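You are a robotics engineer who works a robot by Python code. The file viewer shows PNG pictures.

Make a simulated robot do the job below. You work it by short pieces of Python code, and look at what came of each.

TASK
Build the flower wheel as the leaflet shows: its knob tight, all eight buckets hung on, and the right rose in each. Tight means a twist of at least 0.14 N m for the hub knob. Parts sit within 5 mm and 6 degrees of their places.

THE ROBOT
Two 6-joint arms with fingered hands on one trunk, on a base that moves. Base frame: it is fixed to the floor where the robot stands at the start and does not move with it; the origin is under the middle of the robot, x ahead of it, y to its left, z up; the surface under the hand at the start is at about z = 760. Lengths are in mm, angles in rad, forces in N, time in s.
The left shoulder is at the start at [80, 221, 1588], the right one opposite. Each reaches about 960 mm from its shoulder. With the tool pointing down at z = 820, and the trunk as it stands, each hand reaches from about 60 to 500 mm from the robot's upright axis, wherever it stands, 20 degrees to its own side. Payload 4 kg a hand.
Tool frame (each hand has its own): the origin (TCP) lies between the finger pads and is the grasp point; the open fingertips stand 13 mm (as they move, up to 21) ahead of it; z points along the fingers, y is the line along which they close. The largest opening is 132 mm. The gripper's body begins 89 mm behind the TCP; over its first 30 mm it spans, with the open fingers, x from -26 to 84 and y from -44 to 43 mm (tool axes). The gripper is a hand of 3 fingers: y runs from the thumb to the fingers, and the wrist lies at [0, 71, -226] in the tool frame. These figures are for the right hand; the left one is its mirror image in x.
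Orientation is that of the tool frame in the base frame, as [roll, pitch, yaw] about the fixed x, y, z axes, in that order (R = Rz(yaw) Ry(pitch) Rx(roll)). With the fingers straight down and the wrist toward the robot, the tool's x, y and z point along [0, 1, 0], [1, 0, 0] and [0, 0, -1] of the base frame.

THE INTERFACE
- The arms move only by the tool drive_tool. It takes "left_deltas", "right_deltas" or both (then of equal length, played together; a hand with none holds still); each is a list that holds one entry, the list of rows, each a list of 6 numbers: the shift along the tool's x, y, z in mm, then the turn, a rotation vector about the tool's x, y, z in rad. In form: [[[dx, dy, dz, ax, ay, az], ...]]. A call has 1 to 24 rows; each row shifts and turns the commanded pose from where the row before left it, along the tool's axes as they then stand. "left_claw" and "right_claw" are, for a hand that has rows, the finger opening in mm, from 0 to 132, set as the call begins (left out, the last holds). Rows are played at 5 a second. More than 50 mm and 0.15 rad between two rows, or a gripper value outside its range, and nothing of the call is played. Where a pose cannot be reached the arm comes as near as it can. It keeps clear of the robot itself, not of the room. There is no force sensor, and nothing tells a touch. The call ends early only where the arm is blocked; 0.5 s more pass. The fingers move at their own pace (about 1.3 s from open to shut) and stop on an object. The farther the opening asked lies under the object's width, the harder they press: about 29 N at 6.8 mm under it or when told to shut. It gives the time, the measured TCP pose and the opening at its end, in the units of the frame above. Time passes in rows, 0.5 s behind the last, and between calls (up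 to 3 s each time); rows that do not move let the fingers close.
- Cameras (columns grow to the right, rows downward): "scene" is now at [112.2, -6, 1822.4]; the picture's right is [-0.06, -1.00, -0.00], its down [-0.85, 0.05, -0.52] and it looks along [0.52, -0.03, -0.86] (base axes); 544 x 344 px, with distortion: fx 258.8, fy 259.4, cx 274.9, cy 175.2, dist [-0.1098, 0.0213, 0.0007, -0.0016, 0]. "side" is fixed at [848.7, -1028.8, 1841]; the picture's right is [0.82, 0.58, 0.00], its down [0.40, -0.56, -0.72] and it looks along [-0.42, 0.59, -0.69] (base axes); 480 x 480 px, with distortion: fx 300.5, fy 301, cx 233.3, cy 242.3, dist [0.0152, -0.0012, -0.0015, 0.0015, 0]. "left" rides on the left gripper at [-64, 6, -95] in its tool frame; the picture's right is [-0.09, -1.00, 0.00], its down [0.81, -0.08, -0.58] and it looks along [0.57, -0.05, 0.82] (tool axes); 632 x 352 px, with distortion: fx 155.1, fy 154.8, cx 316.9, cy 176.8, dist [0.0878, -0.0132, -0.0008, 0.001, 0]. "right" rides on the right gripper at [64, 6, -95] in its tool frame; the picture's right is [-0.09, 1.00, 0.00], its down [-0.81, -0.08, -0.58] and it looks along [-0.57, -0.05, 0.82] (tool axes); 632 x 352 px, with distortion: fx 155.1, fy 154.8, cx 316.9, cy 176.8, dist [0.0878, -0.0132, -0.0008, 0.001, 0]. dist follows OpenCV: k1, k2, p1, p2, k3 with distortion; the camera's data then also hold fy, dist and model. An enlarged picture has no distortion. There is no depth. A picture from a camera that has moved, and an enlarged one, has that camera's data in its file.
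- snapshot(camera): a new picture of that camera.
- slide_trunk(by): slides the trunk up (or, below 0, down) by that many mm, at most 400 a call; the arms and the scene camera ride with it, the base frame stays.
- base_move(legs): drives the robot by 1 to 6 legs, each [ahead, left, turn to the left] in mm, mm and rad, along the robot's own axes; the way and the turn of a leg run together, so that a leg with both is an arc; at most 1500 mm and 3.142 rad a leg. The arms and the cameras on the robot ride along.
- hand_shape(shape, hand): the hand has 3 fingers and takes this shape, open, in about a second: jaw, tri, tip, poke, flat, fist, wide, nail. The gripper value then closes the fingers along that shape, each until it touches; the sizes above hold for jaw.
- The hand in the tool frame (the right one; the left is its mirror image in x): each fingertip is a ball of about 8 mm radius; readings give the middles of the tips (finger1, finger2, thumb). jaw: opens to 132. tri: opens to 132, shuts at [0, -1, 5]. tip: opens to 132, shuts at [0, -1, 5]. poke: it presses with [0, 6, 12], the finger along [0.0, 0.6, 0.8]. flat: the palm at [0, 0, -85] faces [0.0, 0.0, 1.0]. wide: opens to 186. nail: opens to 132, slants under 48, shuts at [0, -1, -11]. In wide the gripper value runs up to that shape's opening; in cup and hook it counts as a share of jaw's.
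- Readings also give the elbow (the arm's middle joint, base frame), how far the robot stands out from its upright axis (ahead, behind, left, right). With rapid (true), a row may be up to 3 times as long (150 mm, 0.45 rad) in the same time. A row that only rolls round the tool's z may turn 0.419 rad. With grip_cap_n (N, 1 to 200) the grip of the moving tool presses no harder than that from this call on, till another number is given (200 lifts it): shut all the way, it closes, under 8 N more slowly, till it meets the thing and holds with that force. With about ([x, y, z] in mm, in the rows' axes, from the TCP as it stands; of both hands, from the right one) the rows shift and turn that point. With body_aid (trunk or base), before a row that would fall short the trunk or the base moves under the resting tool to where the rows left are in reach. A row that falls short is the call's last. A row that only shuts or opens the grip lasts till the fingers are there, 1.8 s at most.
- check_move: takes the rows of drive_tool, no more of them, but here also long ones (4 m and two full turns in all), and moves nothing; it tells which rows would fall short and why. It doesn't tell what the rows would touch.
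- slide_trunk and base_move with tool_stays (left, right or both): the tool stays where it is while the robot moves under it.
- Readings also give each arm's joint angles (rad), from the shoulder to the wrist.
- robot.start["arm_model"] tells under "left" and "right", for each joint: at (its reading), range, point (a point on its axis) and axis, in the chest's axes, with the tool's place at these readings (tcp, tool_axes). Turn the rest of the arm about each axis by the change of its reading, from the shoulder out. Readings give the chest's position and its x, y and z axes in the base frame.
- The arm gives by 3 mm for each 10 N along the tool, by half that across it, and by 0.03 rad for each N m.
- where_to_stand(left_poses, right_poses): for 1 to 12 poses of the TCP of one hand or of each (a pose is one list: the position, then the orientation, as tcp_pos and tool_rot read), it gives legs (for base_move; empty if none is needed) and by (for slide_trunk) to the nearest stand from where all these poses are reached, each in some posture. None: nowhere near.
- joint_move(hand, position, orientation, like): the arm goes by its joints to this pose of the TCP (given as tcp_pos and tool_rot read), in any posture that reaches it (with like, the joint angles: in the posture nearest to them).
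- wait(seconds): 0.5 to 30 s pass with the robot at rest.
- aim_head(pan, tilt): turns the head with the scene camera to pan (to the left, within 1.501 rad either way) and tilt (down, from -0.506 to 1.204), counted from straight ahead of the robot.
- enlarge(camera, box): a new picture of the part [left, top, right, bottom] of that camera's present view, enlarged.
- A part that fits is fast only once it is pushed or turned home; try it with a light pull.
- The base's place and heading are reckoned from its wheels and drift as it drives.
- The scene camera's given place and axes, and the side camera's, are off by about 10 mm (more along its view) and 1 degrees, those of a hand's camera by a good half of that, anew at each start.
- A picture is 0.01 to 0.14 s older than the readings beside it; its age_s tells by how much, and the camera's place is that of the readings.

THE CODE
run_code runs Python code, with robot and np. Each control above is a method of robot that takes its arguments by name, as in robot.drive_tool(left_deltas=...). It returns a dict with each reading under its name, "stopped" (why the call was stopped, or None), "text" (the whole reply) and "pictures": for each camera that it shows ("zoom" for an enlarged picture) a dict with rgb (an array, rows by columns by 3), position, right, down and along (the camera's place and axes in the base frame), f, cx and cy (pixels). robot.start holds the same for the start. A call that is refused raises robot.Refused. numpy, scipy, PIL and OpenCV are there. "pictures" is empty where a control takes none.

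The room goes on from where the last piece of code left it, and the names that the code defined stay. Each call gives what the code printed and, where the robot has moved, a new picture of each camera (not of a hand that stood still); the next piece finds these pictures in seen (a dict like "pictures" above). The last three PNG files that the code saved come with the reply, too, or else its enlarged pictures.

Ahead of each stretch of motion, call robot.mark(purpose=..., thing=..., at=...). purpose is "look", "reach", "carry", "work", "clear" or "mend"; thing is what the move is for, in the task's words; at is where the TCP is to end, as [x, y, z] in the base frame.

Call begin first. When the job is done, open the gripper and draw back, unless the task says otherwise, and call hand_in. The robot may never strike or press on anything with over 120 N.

Request:
begin()

```text
The code runs in /workdir/runs/start0.
clock: 0.0
left_tcp_pos: [584.2, 92.0, 970.4]
left_tool_rot: [-3.14, -0.001, 1.572]
left_finger_gap: 132.0
left_shape: jaw
left_fingertips: [[-11.8, 73.5, 4.9], [11.7, 73.9, 4.7], [0.3, -74.9, 3.8]]
left_joint angles: [-0.222, 0.667, 0.0, 0.665, 0.155, -2.012, 0.237]
left_elbow: [333.5, 162.3, 1315.3]
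right_tcp_pos: [581.2, -356.1, 971.3]
right_tool_rot: [-3.139, -0.002, 1.571]
right_finger_gap: 131.7
right_shape: jaw
right_fingertips: [[11.3, 74.6, 6.0], [-12.1, 74.3, 5.2], [0.0, -75.4, 4.3]]
right_joint angles: [0.236, 0.654, 0.0, 0.689, -0.168, -2.023, -0.255]
right_elbow: [330.1, -280.2, 1309.4]
trunk travel left (down, up): [-840.0, 0.0]
robot x, y, heading: [0.9, -1.7, -0.002]
stands out: [716.0, 290.0, 305.0, 405.0]
chest position: [4.5, -1.3, 1587.5]
chest axes: [[1.0, 0.0, -0.0035], [0.0, 1.0, 0.0007], [0.0035, -0.0007, 1.0]]
head pan, tilt: [-0.061, 1.025]
at 0 s; pictures: scene, right, left, side
```

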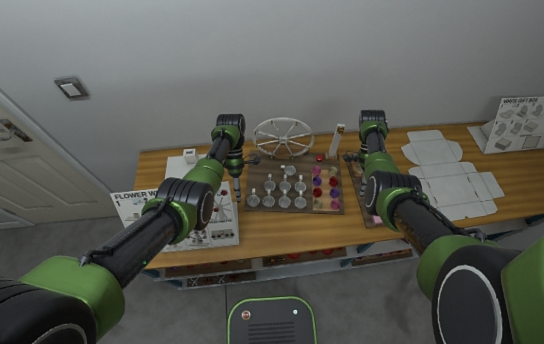

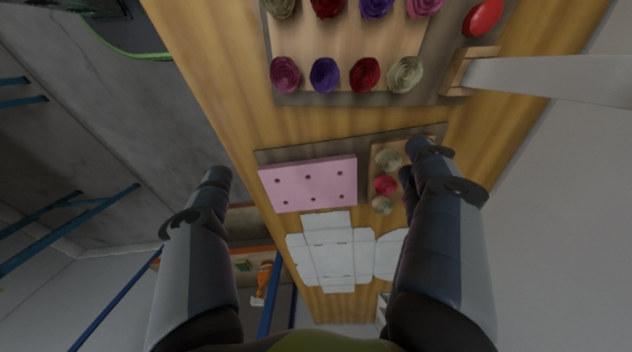

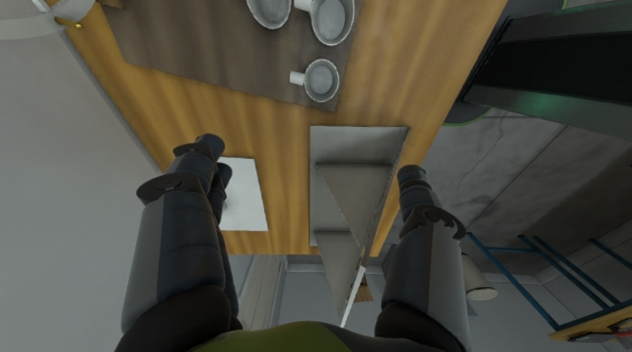

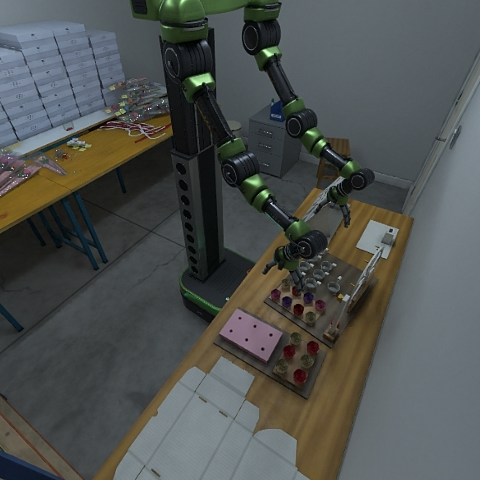

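```python
print(robot.start.keys())
print(robot.start['arm_model'])
from PIL import Image
def save(p,name):
    Image.fromarray(np.asarray(p['rgb']).astype(np.uint8)).save(name)
for i,b in enumerate([[105,175,245,265],[235,110,355,220],[240,155,350,220]]):
    r=robot.enlarge(camera='scene',box=b)
    p=r['pictures']['zoom']
    print(p['rgb'].shape,{k:v for k,v in p.items() if k!='rgb'})
    save(p,f'z{i}.png')
```

```text
dict_keys(['stopped', 'text', 'clock', 'left_tcp_pos', 'left_tool_rot', 'left_finger_gap', 'left_shape', 'left_fingertips', 'left_joint angles', 'left_elbow', 'right_tcp_pos', 'right_tool_rot', 'right_finger_gap', 'right_shape', 'right_fingertips', 'right_joint angles', 'right_elbow', 'trunk travel left (down, up)', 'robot x, y, heading', 'stands out', 'chest position', 'chest axes', 'head pan, tilt', 'pictures', 'arm_model'])
{'left': {'at': [-0.22131, 0.66706, 0.0, 0.66567, 0.15621, -2.01167, 0.23789], 'range': [[-1.8675, 1.8675], [-1.15192, 2.16421], [0.0, 0.0], [0.03491, 2.56563], [-2.86234, 2.86234], [-2.00713, 2.00713], [-3.00197, 3.00197]], 'point': [[74.1, 222.1, 103.8], [74.5, 222.0, 0.2], [142.7, 206.7, -87.9], [330.8, 164.3, -270.0], [426.1, 142.9, -332.3], [646.8, 93.3, -386.4], [602.1, 93.3, -440.3]], 'axis': [[-0.0035, 0.0007, 1.0], [-0.2195, -0.9756, 0.0], [0.0, 0.0, 0.0], [-0.2195, -0.9756, 0.0], [-0.9489, 0.2134, 0.2325], [-0.1815, -0.9717, 0.1512], [0.6384, 0.0005, 0.7697]], 'slides': [False, False, False, False, False, False, False], 'tcp': [577.3, 93.1, -612.4], 'tool_axes': [[0.0001, 1.0, -0.0008], [1.0, -0.0001, 0.0057], [0.0057, -0.0008, -1.0]]}, 'right': {'at': [0.2351, 0.65502, 0.0, 0.68975, -0.16668, -2.02196, -0.25534], 'range': [[-1.8675, 1.8675], [-1.15192, 2.16421], [0.0, 0.0], [0.03491, 2.56563], [-2.86234, 2.86234], [-2.00713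, 2.00713], [-3.00197, 3.00197]], 'point': [[74.1, -219.6, 104.2], [74.5, -219.7, 0.6], [141.4, -235.7, -88.4], [326.8, -280.1, -272.8], [422.5, -303.0, -333.9], [643.1, -355.9, -385.2], [598.4, -355.9, -439.1]], 'axis': [[0.0035, -0.0007, -1.0], [-0.233, -0.9725, -0.0001], [0.0, 0.0, 0.0], [-0.233, -0.9725, -0.0001], [0.9485, -0.2273, -0.2206], [-0.1942, -0.9675, 0.1618], [-0.6388, -0.0004, -0.7694]], 'slides': [False, False, False, False, False, False, False], 'tcp': [573.6, -356.0, -611.2], 'tool_axes': [[-0.0001, 1.0, -0.0005], [1.0, 0.0001, 0.0052], [0.0052, -0.0005, -1.0]]}}
(346, 544, 3) {'position': array([ 112.2,   -6. , 1822.4]), 'right': array([-6.140e-02, -9.981e-01, -5.000e-04]), 'down': array([-0.8548,  0.0528, -0.5163]), 'along': array([ 0.5154, -0.0312, -0.8564]), 'f': 938.4, 'cx': 652.3, 'cy': 1.2, 'age_s': 0.048}
(346, 544, 3) {'position': array([ 112.2,   -6. , 1822.4]), 'right': array([-6.140e-02, -9.981e-01, -5.000e-04]), 'down': array([-0.8548,  0.0528, -0.5163]), 'along': array([ 0.5154, -0.0312, -0.8564]), 'f': 800.8, 'cx': 207.7, 'cy': 205.2, 'age_s': 0.048}
(346, 544, 3) {'position': array([ 112.2,   -6. , 1822.4]), 'right': array([-6.140e-02, -9.981e-01, -5.000e-04]), 'down': array([-0.8548,  0.0528, -0.5163]), 'along': array([ 0.5154, -0.0312, -0.8564]), 'f': 1267.0, 'cx': 171.3, 'cy': 111.8, 'age_s': 0.048}
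at 0 s; pictures: z0.png, z1.png, z2.png
```

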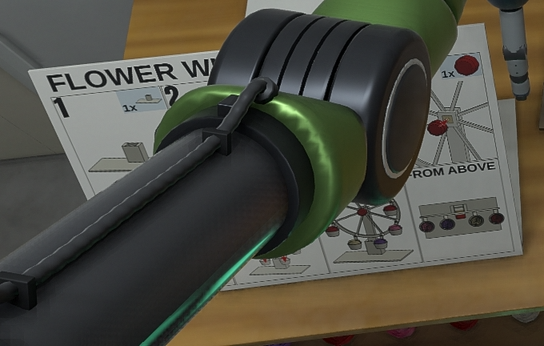

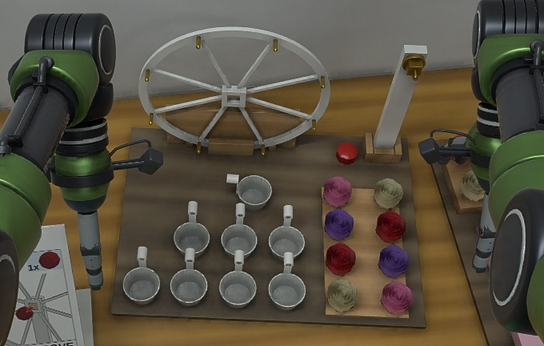

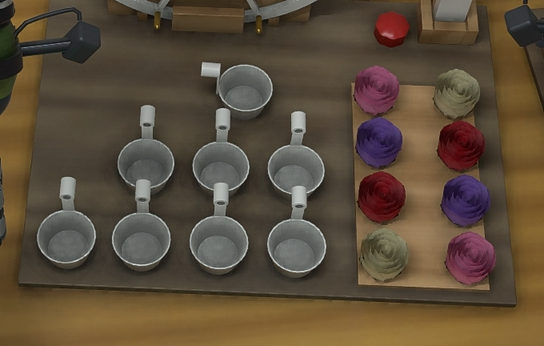

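```python
def zoom(cam,box,name=None):
    r=robot.enlarge(camera=cam,box=list(box))
    p=r['pictures']['zoom']
    if name: save(p,name)
    return p
a=zoom('side',[260,230,400,370],'z0.png')
b=zoom('side',[320,240,400,350],'z1.png')
c=zoom('side',[330,200,420,290],'z2.png')
```

```text
at 0 s; pictures: z0.png, z1.png, z2.png
```

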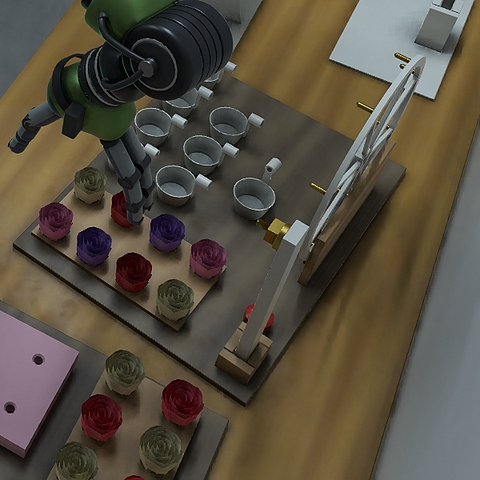

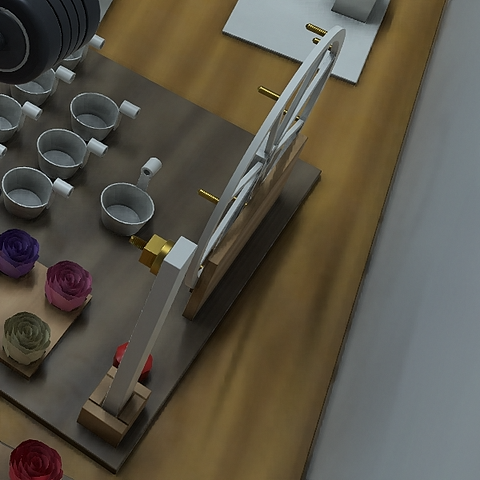

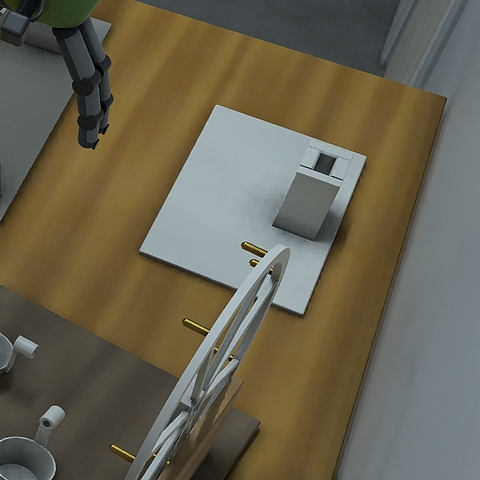

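```python
a=zoom('scene',[245,112,325,168],'z0.png')
b=zoom('scene',[300,116,360,168],'z1.png')
c=zoom('scene',[155,135,235,185],'z2.png')
```

```text
at 0 s; pictures: z0.png, z1.png, z2.png
```

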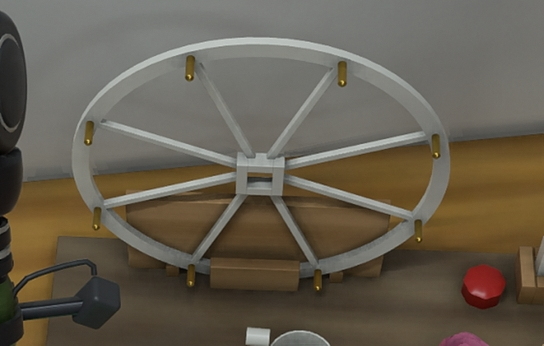

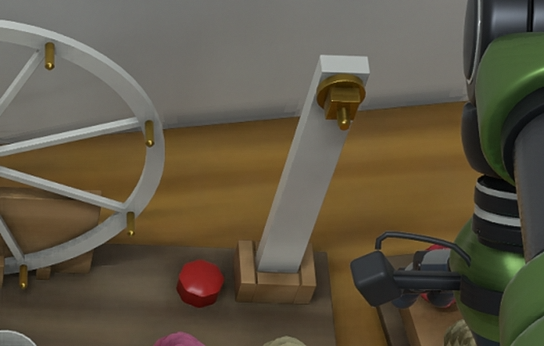

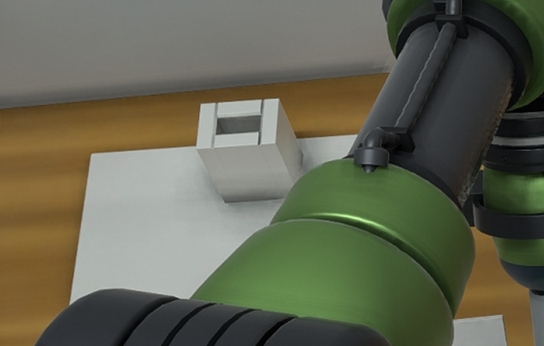

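```python
import cv2
from scipy.spatial.transform import Rotation as Rot
np.set_printoptions(precision=1,suppress=True,linewidth=160)
for k,p in robot.start['pictures'].items(): print(k,{a:b for a,b in p.items() if a!='rgb'})
def ray(p,u,v):
    if 'dist' in p and p['dist'] is not None:
        K=np.array([[p['f'],0,p['cx']],[0,p.get('fy',p['f']),p['cy']],[0,0,1]])
        x,y=cv2.undistortPointsIter(np.array([[[u,v]]],float),K,np.array(p['dist'],float),None,None,(3,100,1e-9))[0,0]
    else:
        x=(u-p['cx'])/p['f'];y=(v-p['cy'])/p['f']
    d=x*np.array(p['right'])+y*np.array(p['down'])+np.array(p['along'])
    return np.array(p['position'],float),d/np.linalg.norm(d)
def onz(p,u,v,z):
    o,d=ray(p,u,v); return o+d*(z-o[2])/d[2]
def onplane(p,u,v,P,n):
    o,d=ray(p,u,v); return o+d*np.dot(np.array(P)-o,n)/np.dot(d,n)
def proj(p,X):
    X=np.atleast_2d(np.array(X,float))-p['position']
    c=np.stack([X@p['right'],X@p['down'],X@p['along']],1)
    x=c[:,0]/c[:,2];y=c[:,1]/c[:,2]
    if 'dist' in p and p['dist'] is not None:
        k1,k2,p1,p2,k3=p['dist'];r2=x*x+y*y;g=1+k1*r2+k2*r2**2+k3*r2**3
        x,y=x*g+2*p1*x*y+p2*(r2+2*x*x),y*g+p1*(r2+2*y*y)+2*p2*x*y
    return np.stack([x*p['f']+p['cx'],y*p.get('fy',p['f'])+p['cy']],1)
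def tri(*obs):
    A=np.zeros((3,3));b=np.zeros(3);rs=[]
    for p,u,v in obs:
        o,d=ray(p,u,v);M=np.eye(3)-np.outer(d,d);A+=M;b+=M@o;rs.append((o,M))
    X=np.linalg.solve(A,b)
    return X,[round(float(np.linalg.norm(M@(X-o))),1) for o,M in rs]
S0=robot.start['pictures']['scene'];D0=robot.start['pictures']['side']
for n,uv in dict(leafBL=(150,252),leafBR=(239,244),tableFL=(135,270),tableBL=(139,151),tableB=(480,122),tableF=(300,250),boardFL=(244,210),boardFR=(344,214),boardBR=(339,153),boardBL=(250,153),plateBL=(167,157)).items():
    print(n,onz(S0,*uv,760))
```

```text
scene {'position': array([ 112.2,   -6. , 1822.4]), 'right': array([-0.1, -1. , -0. ]), 'down': array([-0.9,  0.1, -0.5]), 'along': array([ 0.5, -0. , -0.9]), 'f': 258.8, 'cx': 274.9, 'cy': 175.2, 'fy': 259.4, 'dist': array([-0.1,  0. ,  0. , -0. ,  0. ]), 'model': 'radial', 'age_s': 0.048}
right {'position': array([ 587.4, -295. , 1065.4]), 'right': array([ 1. , -0.1, -0. ]), 'down': array([-0.1, -0.8,  0.6]), 'along': array([-0.1, -0.6, -0.8]), 'f': 155.1, 'cx': 316.9, 'cy': 176.8, 'fy': 154.8, 'dist': array([ 0.1, -0. , -0. ,  0. ,  0. ]), 'model': 'radial', 'age_s': 0.022}
left {'position': array([ 591.2,   27.8, 1066.9]), 'right': array([-1. , -0.1,  0. ]), 'down': array([-0.1,  0.8,  0.6]), 'along': array([-0.1,  0.6, -0.8]), 'f': 155.1, 'cx': 316.9, 'cy': 176.8, 'fy': 154.8, 'dist': array([ 0.1, -0. , -0. ,  0. ,  0. ]), 'model': 'radial', 'age_s': 0.048}
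side {'position': array([  848.7, -1028.8,  1841. ]), 'right': array([0.8, 0.6, 0. ]), 'down': array([ 0.4, -0.6, -0.7]), 'along': array([-0.4,  0.6, -0.7]), 'f': 300.5, 'cx': 233.3, 'cy': 242.3, 'fy': 301.0, 'dist': array([ 0., -0., -0.,  0.,  0.]), 'model': 'radial', 'age_s': 0.047}
leafBL [410.2 499.5 760. ]
leafBR [427.6 124.9 760. ]
tableFL [337.7 551.4 760. ]
tableBL [943.5 657.1 760. ]
tableB [ 1047.2 -1295.9   760. ]
tableF [ 387. -126.  760.]
boardFL [580.1 103.4 760. ]
boardFR [ 532.3 -338.9  760. ]
boardBR [ 863.1 -379.2  760. ]
boardBL [890.1  73.1 760. ]
plateBL [893.8 498.  760. ]
at 0 s; pictures: none, as the robot has not moved
```

```python
a=zoom('side',[280,160,380,260],'z0.png')
b=zoom('left',[280,110,440,340],'z1.png')
c=zoom('scene',[95,175,175,260],'z2.png')
```

```text
at 0 s; pictures: z0.png, z1.png, z2.png
```

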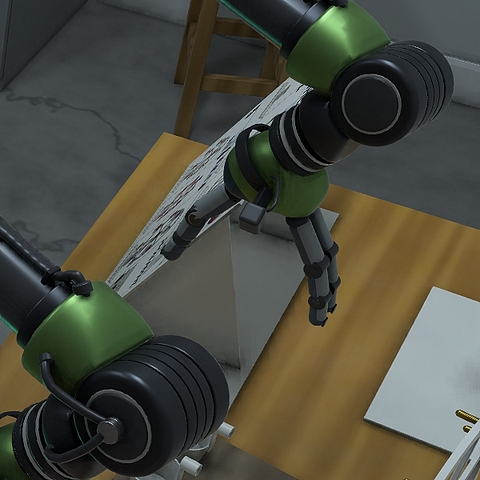

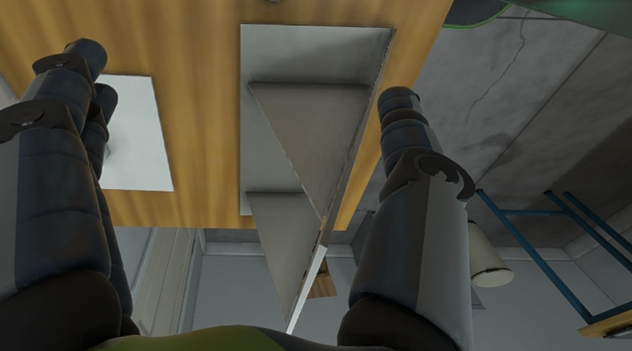

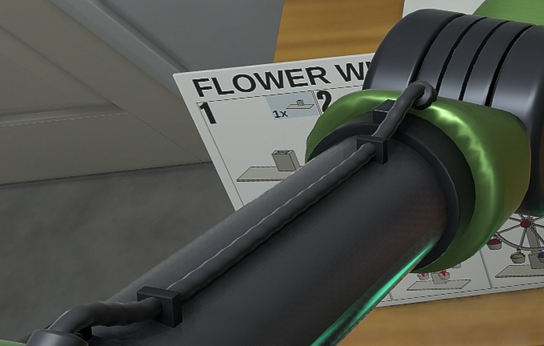

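```python
print('leaf TL',tri((c,173,74),(b,289,334)))
print('leaf TR?',onplane(b,326,246,[0,130,0],[0,1,0]))
print('stand',onz(b,241,25,762),onz(b,394,28,762),onz(b,241,215,762))
zs=zoom('scene',[155,135,235,185]); zd=zoom('side',[330,200,420,290])
print('socket BL',tri((zs,201,103),(zd,310,141)))
print('socket BR?',tri((zs,278,99),(zd,343,180)))
print('socket FL',tri((zs,196,149),(zd,310,141)))
print('socket FR',tri((zs,275,144),(zd,297,171)))
print('socket BL',tri((zs,201,103),(zd,352,151)))
print('plate BL',tri((zs,91,153),(zd,366,156)))
for uv in [(216,105),(366,156),(304,314),(140,251)]: print(onz(zd,*uv,766))
zs2=zoom('scene',[300,116,360,168]); zd2=zoom('side',[320,240,400,350])
print('post top BR',tri((zs2,367,57),(zd2,184,268)))
print('post top FR',tri((zs2,369,73),(zd2,164,259)))
print('post top FL',tri((zs2,321,72),(zd2,179,236)))
print('post top BL',tri((zs2,321,55),(zd2,198,245)))
print('stud tip',tri((zs2,344,126),(zd2,131,240)))
print('knob',onz(zs2,201,283,780))
```

```text
leaf TL (array([520.7, 554.3, 983.5]), [50.7, 50.7])
leaf TR? [ 550.9  130.  1016.5]
stand [594.5 123.2 762. ] [407.6 109.4 762. ] [565.9 530.6 762. ]
socket BL (array([826.7, 356.1, 873.7]), [19.9, 19.9])
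socket BR? (array([857.3, 320.5, 856.1]), [4.6, 4.6])
socket FL (array([819.1, 373.5, 849. ]), [7.7, 7.7])
socket FR (array([820.5, 319.4, 850.1]), [6.5, 6.5])
socket BL (array([855.1, 372.9, 854.9]), [7.3, 7.3])
plate BL (array([869.1, 477.4, 781.8]), [8.2, 8.2])
[715.2 482.  766. ]
[864.4 488.4 766. ]
[874.4 226.7 766. ]
[724.3 220.7 766. ]
post top BR (array([ 818.1, -340.2, 1022.8]), [3.2, 3.2])
post top FR (array([ 803.8, -339.5, 1022.3]), [4.5, 4.5])
post top FL (array([ 806.1, -310.4, 1021.5]), [5.6, 5.6])
post top BL (array([ 820.2, -312.2, 1022.6]), [4.5, 4.5])
stud tip (array([ 775.8, -322.4, 1005.4]), [5.1, 5.1])
knob [ 821.8 -270.2  780. ]
at 0 s; pictures: 015_zoom.png, 016_zoom.png, 017_zoom.png
```

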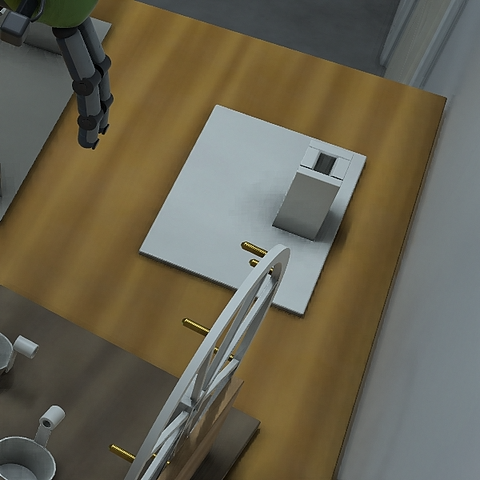

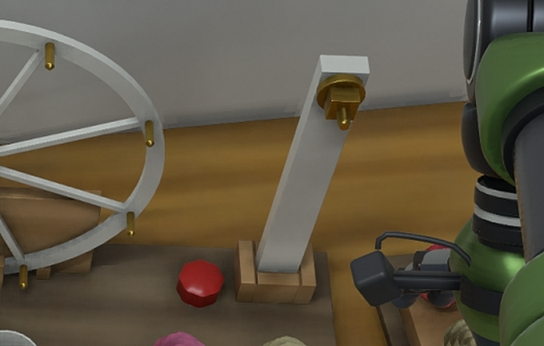

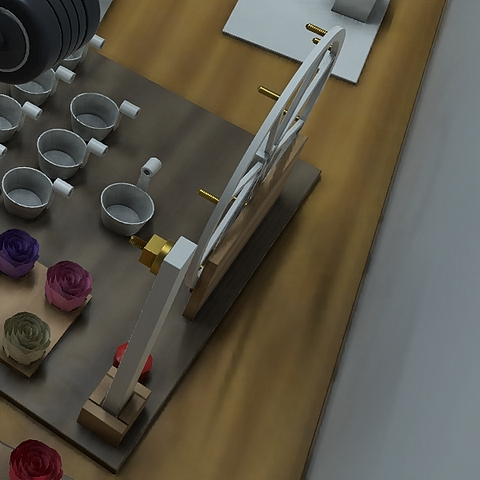

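```python
from scipy.spatial.transform import Slerp
from scipy.optimize import least_squares
np.set_printoptions(precision=2,suppress=True,linewidth=160)
A=np.array
def unit(v): v=A(v,float); return v/np.linalg.norm(v)
def Rzy(z,y):
    z=unit(z);y=A(y,float);y=unit(y-z*(y@z));return np.stack([np.cross(y,z),y,z],1)
def RX(d): return Rot.from_euler('x',d,degrees=True).as_matrix()
def RY(d): return Rot.from_euler('y',d,degrees=True).as_matrix()
def RZ(d): return Rot.from_euler('z',d,degrees=True).as_matrix()
def ori(pitch,yaw=0,roll=0):
    # pitch: degrees below horizontal; roll 0: fingers above, thumb below
    return RZ(yaw)@RY(pitch)@Rzy([1,0,0],[0,0,1])@RZ(roll)
last=dict(robot.start)
def meas(h,r=None):
    r=r or last
    return A(r[h+'_tcp_pos'],float),Rot.from_euler('xyz',r[h+'_tool_rot']).as_matrix()
cmd={h:meas(h) for h in ('left','right')}
def sync(h=None):
    for k in ([h] if h else ['left','right']): cmd[k]=meas(k)
def upd(r):
    for k,v in r.items():
        if k not in('pictures',): last[k]=v
    return r
def poses_through(start,wps,step=45,ang=0.135):
    out=[];p0,R0=start
    for w in wps:
        p1=A(w[0],float);R1=w[1] if w[1] is not None else R0
        st=w[2] if len(w)>2 else step
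        rv=Rot.from_matrix(R0.T@R1).as_rotvec()
        n=max(1,int(np.ceil(max(np.linalg.norm(p1-p0)/st,np.linalg.norm(rv)/ang)-1e-9)))
        for i in range(1,n+1):
            out.append((p0+(p1-p0)*i/n,R0@Rot.from_rotvec(rv*i/n).as_matrix()))
        p0,R0=p1,R1
    return out
def rows_of(start,poses):
    p,R=start;rows=[]
    for q,Q in poses:
        rows.append([float(x) for x in list(R.T@(q-p))+list(Rot.from_matrix(R.T@Q).as_rotvec())]);p,R=q,Q
    return rows
AM=robot.start['arm_model']
def fk(h,q):
    m=AM[h];R=np.eye(3);t=np.zeros(3);pts=[]
    for i in range(7):
        P=A(m['point'][i]);pts.append(R@P+t)
        ax=A(m['axis'][i])
        if np.linalg.norm(ax)<.5: continue
        Ri=Rot.from_rotvec(unit(ax)*(q[i]-m['at'][i])).as_matrix()
        t=t+R@(P-Ri@P);R=R@Ri
    return R@A(m['tcp'])+t,R@A(m['tool_axes']).T,pts
def chest(r=None):
    r=r or last
    return A(r['chest position'],float),A(r['chest axes'],float).T
def ik(h,p,R,q0=None,ch=None):
    c,C=ch or chest();pl=C.T@(A(p,float)-c);Rl=C.T@R
    q0=A(last[h+'_joint angles'] if q0 is None else q0,float);idx=[0,1,3,4,5,6]
    lo=A(AM[h]['range'])[idx,0];hi=A(AM[h]['range'])[idx,1]
    def f(x):
        q=np.zeros(7);q[idx]=x;a,B,_=fk(h,q)
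        return np.r_[(a-pl),300*Rot.from_matrix(Rl.T@B).as_rotvec()]
    s=least_squares(f,np.clip(q0[idx],lo+1e-4,hi-1e-4),bounds=(lo,hi))
    q=np.zeros(7);q[idx]=s.x;pts=[C@x+c for x in fk(h,q)[2]]
    return q,float(np.linalg.norm(s.fun)),pts[3],pts[5]
def simpath(h,poses,q=None,ch=None,every=1):
    for i,(p,R) in enumerate(poses):
        q,e,el,wr=ik(h,p,R,q,ch)
        if i%every==0 or i==len(poses)-1 or e>1: print(i,p.round(0),'q',q[[0,1,3,4,5,6]],'err',round(e,1),'elb',el.round(0),'wr',wr.round(0))
    return q
print(ori(90).round(2))
R1=ori(55,-25)
ps=poses_through(cmd['left'],[([590,88,1030],ori(82)),([610,100,1100],ori(70)),([630,300,1120],ori(60,-10)),([660,600,1100],R1)])
simpath('left',ps,every=2)
print(robot.check_move(left_deltas=[rows_of(cmd['left'],ps)])['text'])
print('base front',onz(S0,270,297,250),onz(S0,270,297,150))
```

```text
[[ 0.  1.  0.]
 [ 1.  0.  0.]
 [ 0.  0. -1.]]
0 [ 587.   90. 1000.] q [-0.23  0.67  0.72  0.15 -2.01  0.25] err 17.3 elb [ 334.  161. 1316.] wr [ 655.   86. 1217.]
1 [ 590.   88. 1030.] q [-0.24  0.63  0.85  0.14 -2.01  0.27] err 37.0 elb [ 322.  161. 1306.] wr [ 650.   81. 1236.]
2 [ 600.   94. 1065.] q [-0.24  0.51  1.14  0.12 -2.01  0.28] err 50.6 elb [ 288.  170. 1278.] wr [ 622.   88. 1264.]
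3 [ 610.  100. 1100.] q [-0.23  0.42  1.36  0.09 -2.01  0.27] err 55.8 elb [ 261.  177. 1260.] wr [ 594.   98. 1295.]
4 [ 614.  140. 1104.] q [-0.16  0.37  1.44  0.04 -2.01  0.14] err 55.2 elb [ 249.  194. 1252.] wr [ 586.  141. 1299.]
5 [ 618.  180. 1108.] q [-0.07  0.35  1.5   0.01 -2.01  0.01] err 51.7 elb [ 241.  209. 1248.] wr [ 580.  183. 1304.]
6 [ 622.  220. 1112.] q [ 0.01  0.34  1.54 -0.03 -2.01 -0.13] err 45.9 elb [ 238.  222. 1246.] wr [ 576.  226. 1311.]
7 [ 626.  260. 1116.] q [ 0.09  0.34  1.55 -0.05 -2.01 -0.26] err 38.3 elb [ 239.  236. 1247.] wr [ 574.  268. 1319.]
8 [ 630.  300. 1120.] q [ 0.18  0.36  1.55 -0.06 -2.01 -0.38] err 29.1 elb [ 243.  250. 1250.] wr [ 573.  310. 1328.]
9 [ 634.  343. 1117.] q [ 0.26  0.4   1.5  -0.08 -2.01 -0.51] err 18.1 elb [ 254.  268. 1257.] wr [ 578.  356. 1333.]
10 [ 639.  386. 1114.] q [ 0.34  0.45  1.44 -0.09 -2.01 -0.63] err 5.0 elb [ 266.  288. 1267.] wr [ 583.  401. 1340.]
12 [ 647.  471. 1109.] q [ 0.49  0.57  1.23 -0.09 -1.89 -0.84] err 0.0 elb [ 287.  331. 1293.] wr [ 588.  492. 1336.]
14 [ 656.  557. 1103.] q [ 0.62  0.76  0.89 -0.08 -1.7  -1.02] err 0.0 elb [ 312.  385. 1341.] wr [ 593.  584. 1329.]
15 [ 660.  600. 1100.] q [ 0.67  0.92  0.57 -0.08 -1.53 -1.1 ] err 0.0 elb [ 331.  420. 1390.] wr [ 595.  630. 1325.]
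left hand would fall short: row 1, 2, 3, 4, 5, 6, 7, 8, 9, 10, 11 (row 1: joint 5 at its end (1 is at the shoulder); short by 28.0 mm and 0.07 rad; another posture of the arm reaches the last pose; with body_aid the robot looks for a place from which the rows are in reach)
left fingertips at the last pose, as now bent (base frame): [[711.0, 563.0, 1140.0], [721.0, 585.0, 1140.0], [605.0, 626.0, 1055.0]]
base front [262.62  12.73 250.  ] [272.19  13.92 150.  ]
at 0 s; pictures: scene, side
```

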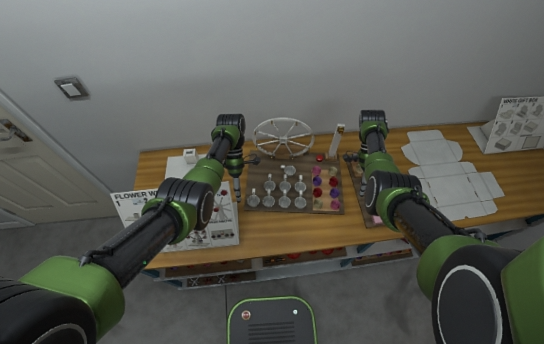

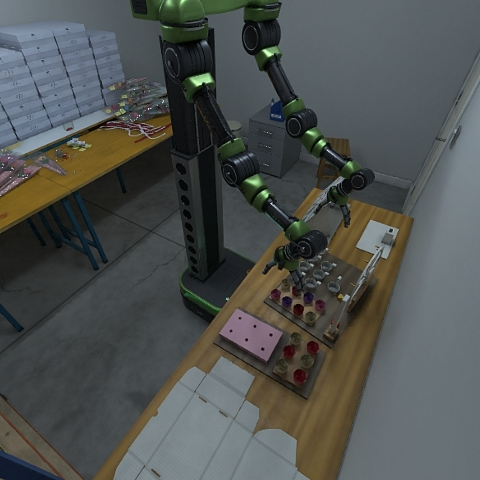

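```python
R1=ori(40,-30)
ps=poses_through(cmd['left'],[([605,85,990],ori(75)),([650,80,1050],ori(56)),([690,120,1110],ori(42)),([715,330,1130],ori(38,-10)),([720,600,1100],R1)])
simpath('left',ps,every=2)
print(robot.check_move(left_deltas=[rows_of(cmd['left'],ps)])['text'])
```

```text
0 [595.  88. 980.] q [-0.23  0.58  0.86  0.14 -1.99  0.25] err 0.0 elb [ 310.  166. 1295.] wr [ 636.   88. 1213.]
2 [ 620.   83. 1010.] q [-0.26  0.46  1.16  0.09 -1.93  0.27] err 0.0 elb [ 272.  170. 1268.] wr [ 604.   83. 1246.]
4 [ 650.   80. 1050.] q [-0.27  0.4   1.35  0.03 -1.84  0.28] err 0.0 elb [ 252.  172. 1256.] wr [ 583.   80. 1277.]
6 [ 690.  120. 1110.] q [-0.2   0.35  1.53 -0.03 -1.74  0.2 ] err 0.0 elb [ 239.  188. 1248.] wr [ 570.  120. 1314.]
8 [ 700.  204. 1118.] q [-0.02  0.33  1.56  0.01 -1.73 -0.05] err 0.0 elb [ 238.  218. 1246.] wr [ 574.  213. 1318.]
10 [ 710.  288. 1126.] q [ 0.17  0.37  1.52  0.06 -1.7  -0.3 ] err 0.0 elb [ 248.  250. 1252.] wr [ 580.  307. 1323.]
12 [ 716.  369. 1126.] q [ 0.34  0.45  1.39  0.11 -1.67 -0.54] err 0.0 elb [ 265.  286. 1266.] wr [ 586.  398. 1321.]
14 [ 717.  446. 1117.] q [ 0.48  0.57  1.17  0.14 -1.6  -0.79] err 0.0 elb [ 288.  329. 1293.] wr [ 593.  487. 1314.]
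16 [ 719.  523. 1109.] q [ 0.6   0.77  0.79  0.16 -1.47 -1.03] err 0.0 elb [ 318.  383. 1346.] wr [ 601.  576. 1307.]
18 [ 720.  600. 1100.] q [ 0.69  1.07  0.21  0.16 -1.19 -1.25] err 23.2 elb [ 346.  442. 1441.] wr [ 591.  644. 1306.]
left hand would fall short: row 19 (row 19: the arm is stretched; short by 28.0 mm and 0.035 rad; the last pose is in reach with the trunk moved by -100.0 mm; with body_aid the robot looks for a place from which the rows are in reach)
left fingertips at the last pose, as now bent (base frame): [[757.0, 564.0, 1155.0], [769.0, 585.0, 1155.0], [680.0, 623.0, 1041.0]]
at 0 s; pictures: scene, side
```

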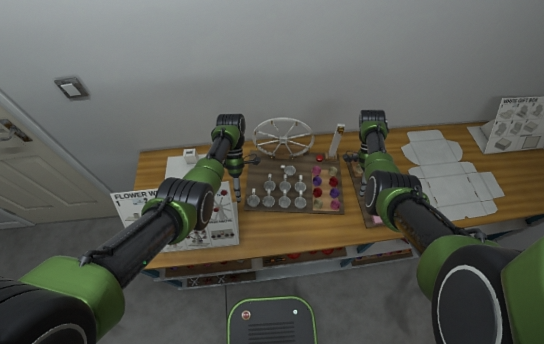

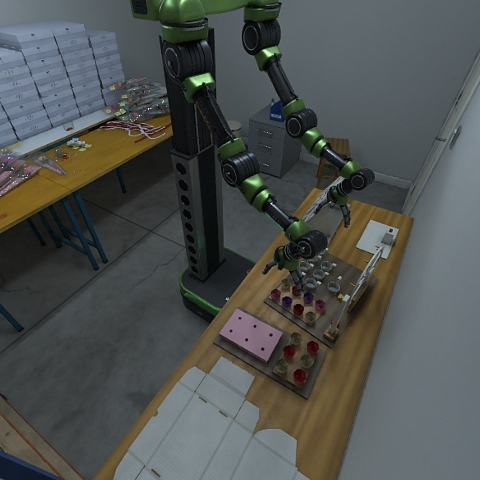

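```python
def go(h,wps,claw=None,step=45,ang=0.135,hold=0,verbose=True,**kw):
    ps=poses_through(cmd[h],wps,step,ang)
    ps+= [ps[-1]]*hold
    r=None
    while ps:
        part,ps=ps[:24],ps[24:]
        a={h+'_deltas':[rows_of(cmd[h],part)]}
        if claw is not None: a[h+'_claw']=float(claw)
        r=upd(robot.drive_tool(**a,**kw))
        cmd[h]=part[-1]
        p,R=meas(h)
        if r['stopped'] or 'short' in r['text']:
            print('!!',r['text']);sync(h);break
    if verbose:
        print(h,'at',p,'err',p-cmd[h][0],'rot err deg',np.degrees(Rot.from_matrix(R@cmd[h][1].T).as_rotvec()),'gap',r[h+'_finger_gap'],'t',r['clock'],'chest z',r['chest position'][2])
    return r
robot.mark(purpose='look',thing='leaflet',at=[700,560,1120])
r=go('left',[([605,85,990],ori(75)),([650,80,1050],ori(56)),([690,120,1110],ori(42)),([710,330,1130],ori(38,-10)),([700,560,1120],ori(40,-30))])
print(r['text'])
a=zoom('scene',[105,175,245,265],'z0.png')
```

```text
left at [ 700.3  559.8 1121.3] err [ 0.3 -0.2  1.3] rot err deg [-0.2  -0.01 -0.01] gap 132.0 t 5.1 chest z 1589.3
clock: 5.1
left_tcp_pos: [700.3, 559.8, 1121.3]
left_tool_rot: [2.267, 0.003, 1.047]
left_finger_gap: 132.0
left_shape: jaw
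left_fingertips: [[-11.8, 73.5, 4.9], [11.7, 73.9, 4.7], [0.3, -74.9, 3.8]]
left_joint angles: [0.672, 0.846, 0.0, 0.705, 0.169, -1.487, -1.208]
left_elbow: [319.9, 412.7, 1369.0]
right_tcp_pos: [580.2, -355.4, 972.2]
right_tool_rot: [-3.137, 0.0, 1.571]
right_finger_gap: 131.7
right_shape: jaw
right_fingertips: [[11.3, 74.6, 6.0], [-12.1, 74.3, 5.2], [0.0, -75.4, 4.3]]
right_joint angles: [0.236, 0.654, 0.0, 0.691, -0.166, -2.025, -0.257]
right_elbow: [330.1, -280.2, 1309.4]
left joints allow a turn about the tool's z of: [1.745, -0.349]
trunk travel left (down, up): [-840.0, 0.0]
robot x, y, heading: [0.9, -1.7, -0.002]
stands out: [765.0, 290.0, 683.0, 403.0]
chest position: [6.2, 1.4, 1589.3]
chest axes: [[1.0, 0.0, -0.0033], [0.0, 1.0, -0.0006], [0.0033, 0.0006, 1.0]]
head pan, tilt: [-0.061, 1.025]
at 5 s; pictures: scene, left, side, z0.png
```

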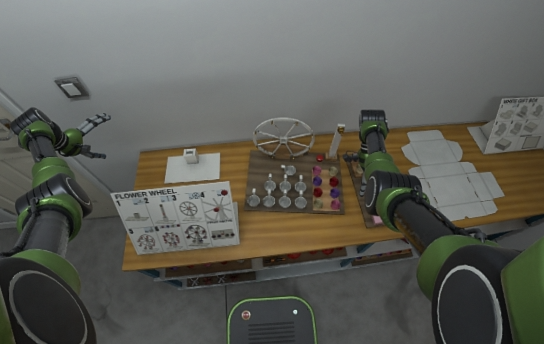

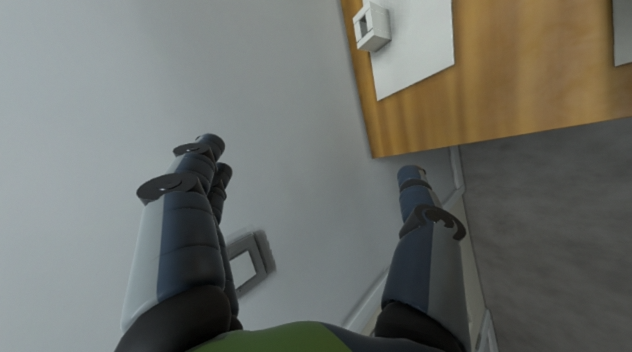

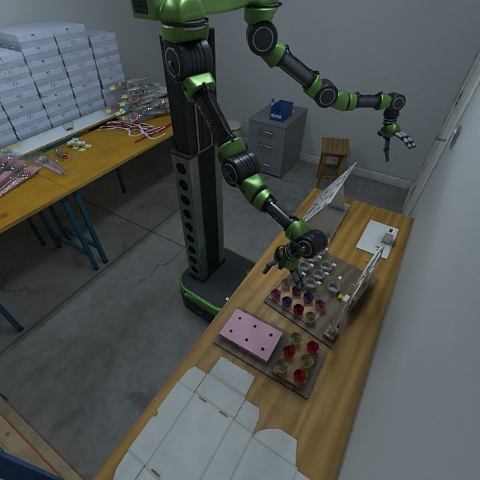

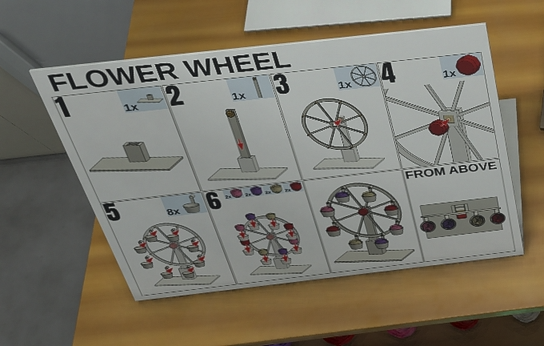

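```python
def big(p,name,box=None,s=2):
    im=Image.fromarray(np.asarray(p['rgb']).astype(np.uint8))
    if box: im=im.crop(box)
    im.resize((int(im.width*s),int(im.height*s)),Image.LANCZOS).save(name)
a=zoom('scene',[150,218,215,255]);big(a,'z0.png')
b=zoom('scene',[183,215,240,250]);big(b,'z1.png')
c=zoom('scene',[172,185,237,226]);big(c,'z2.png')
print(a['f'],b['f'],c['f'])
```

```text
2046.4 2393.0 2104.4
at 5 s; pictures: z0.png, z1.png, z2.png
```

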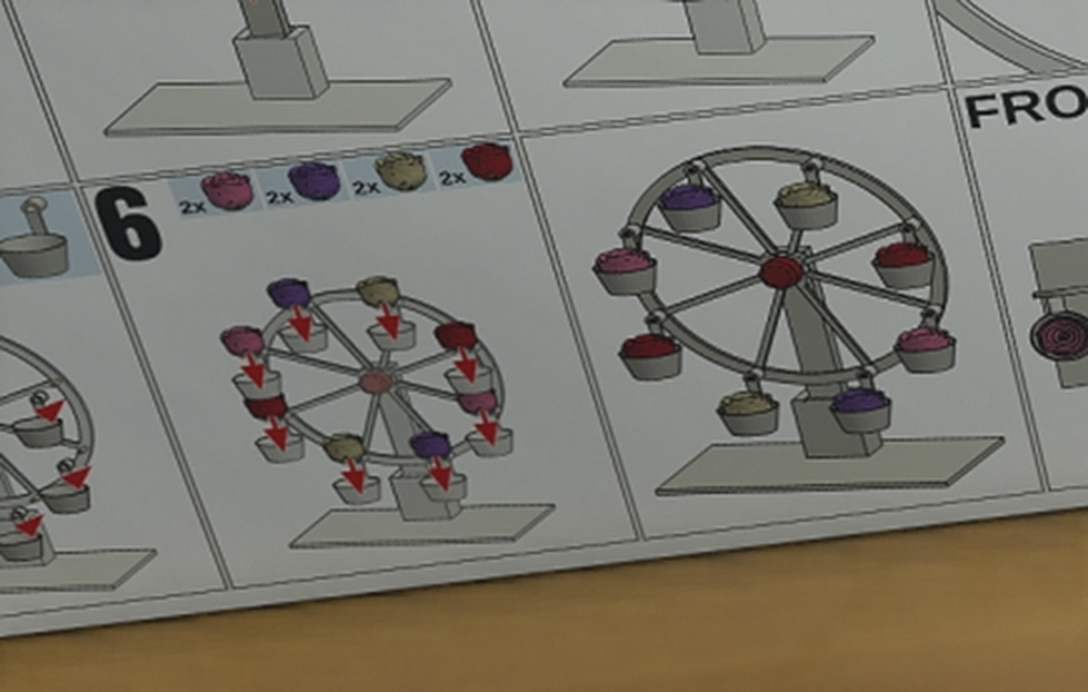

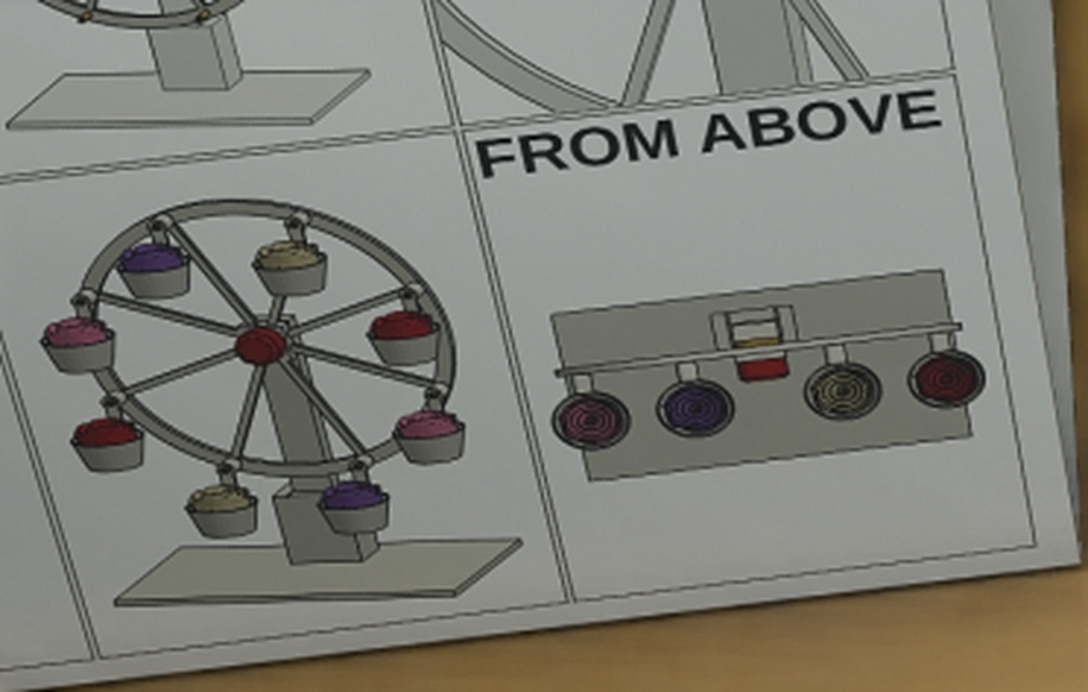

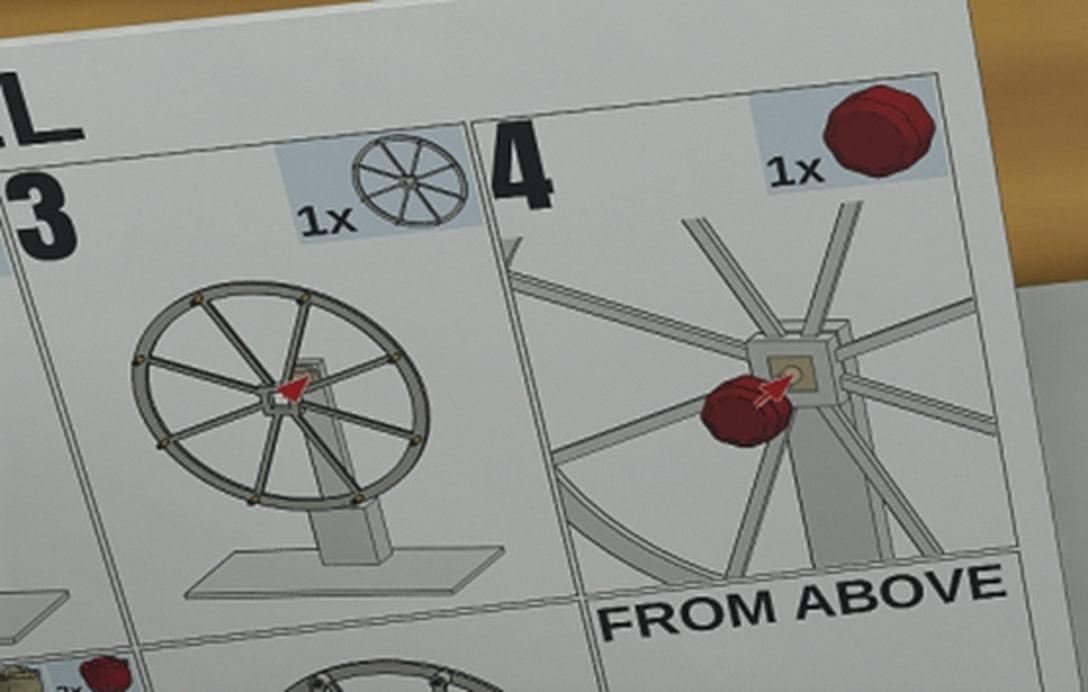

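```python
a=zoom('scene',[110,190,178,232]);big(a,'z0.png')
b=zoom('scene',[122,222,170,256]);big(b,'z1.png')
c=zoom('scene',[160,140,228,184]);big(c,'z2.png')
```

```text
at 5 s; pictures: z0.png, z1.png, z2.png
```

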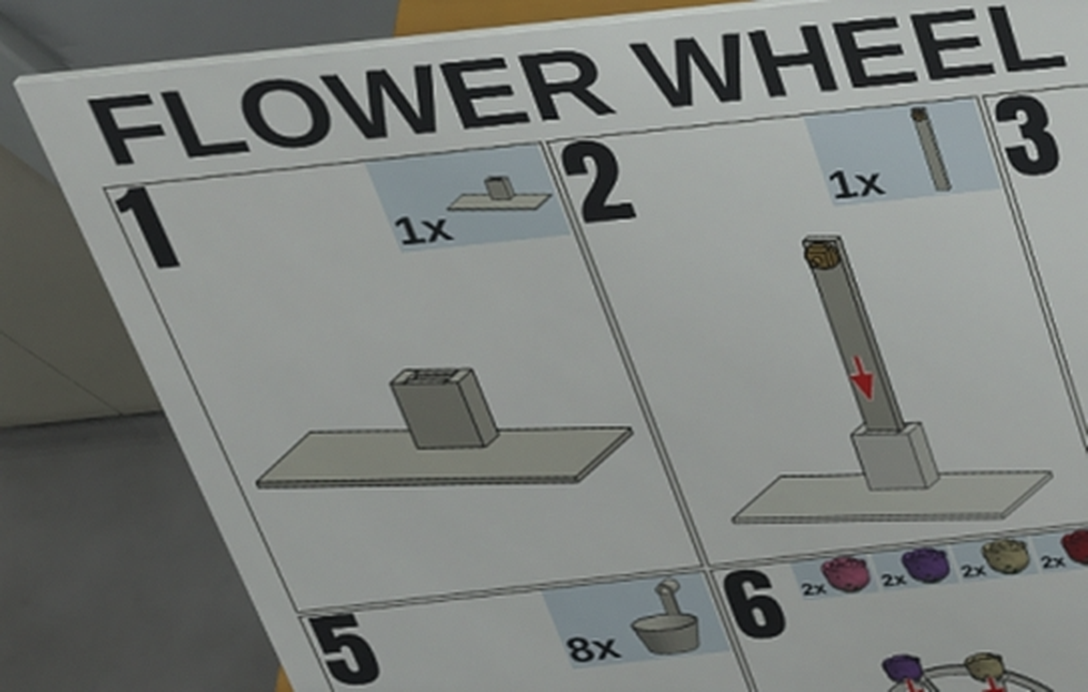

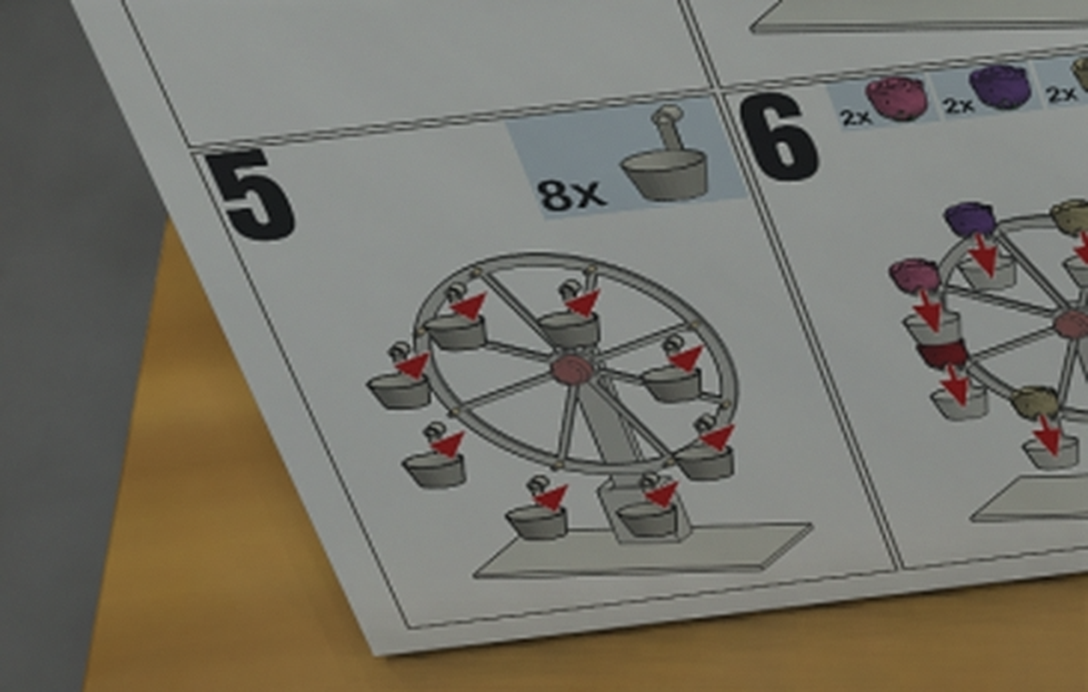

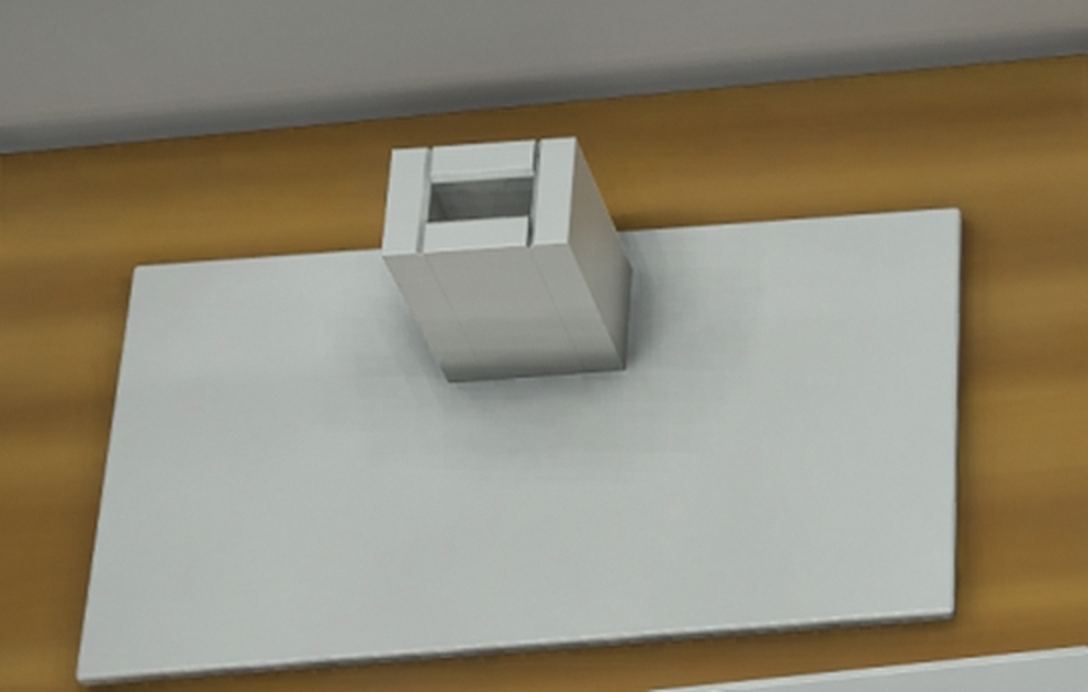

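```python
from PIL import ImageDraw
PICS={}
def snap(cam):
    r=robot.snapshot(camera=cam);p=r['pictures'][cam];p['cam']=cam;return p
def hi(cam,box,name=None,scale=6):
    # stitched sharp pinhole picture of a box of the camera's view
    base=snap(cam);H,W=base['rgb'].shape[:2];f=base['f']*scale
    l,t,rr,b=[float(x) for x in box];l=max(l,0);t=max(t,0);rr=min(rr,W);b=min(b,H)
    tw,th=W/scale*.9,H/scale*.9
    nx,ny=int(np.ceil((rr-l)/tw)),int(np.ceil((b-t)/th))
    K=np.array([[base['f'],0,base['cx']],[0,base['fy'],base['cy']],[0,0,1]])
    cs=cv2.undistortPointsIter(A([[[l,t]],[[rr,t]],[[l,b]],[[rr,b]]],float),K,A(base['dist'],float),None,None,(3,100,1e-9))[:,0]
    x0,y0=max(cs[0,0],cs[2,0]),max(cs[0,1],cs[1,1]);x1,y1=min(cs[1,0],cs[3,0]),min(cs[2,1],cs[3,1])
    w,h=int((x1-x0)*f),int((y1-y0)*f);cx,cy=-x0*f,-y0*f
    acc=np.zeros((h,w,3),np.float32);wt=np.zeros((h,w),np.float32)
    for i in range(nx):
        for j in range(ny):
            cu=l+(rr-l)*(i+.5)/nx;cv_=t+(b-t)*(j+.5)/ny
            bw,bh=W/scale,H/scale
            cu=np.clip(cu,bw/2,W-bw/2);cv_=np.clip(cv_,bh/2,H-bh/2)
            z=zoom(cam,[int(round(cu-bw/2)),int(round(cv_-bh/2)),int(round(cu+bw/2)),int(round(cv_+bh/2))])
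            s=f/z['f'];M=A([[s,0,cx-s*z['cx']],[0,s,cy-s*z['cy']]])
            hh,ww=z['rgb'].shape[:2]
            m=np.minimum.outer(np.minimum(np.arange(hh)+1,hh-np.arange(hh)),np.minimum(np.arange(ww)+1,ww-np.arange(ww))).astype(np.float32)
            mm=cv2.warpAffine(np.clip(m-1,0,20),M,(w,h))
            acc+=cv2.warpAffine(A(z['rgb'],np.float32),M,(w,h),flags=cv2.INTER_CUBIC,borderMode=cv2.BORDER_REPLICATE)*mm[...,None];wt+=mm
    rgb=np.clip(acc/np.maximum(wt,1e-6)[...,None],0,255).astype(np.uint8)
    p=dict(rgb=rgb,position=z['position'],right=z['right'],down=z['down'],along=z['along'],f=f,cx=cx,cy=cy,cam=cam,epoch=EPOCH,t=last['clock'],hand={h:meas(h) for h in('left','right')})
    if name: PICS[name]=p;p['name']=name
    return p
EPOCH=0
s1=hi('scene',[235,112,355,220],'s1');save(s1,'z0.png')
d1=hi('side',[258,235,392,350],'d1');save(d1,'z1.png')
r1=hi('right',[250,0,530,120],'r1',scale=4);save(r1,'z2.png')
print([PICS[k]['rgb'].shape for k in PICS])
```

```text
[(651, 728, 3), (684, 796, 3), (398, 992, 3)]
at 5 s; pictures: z0.png, z1.png, z2.png
```

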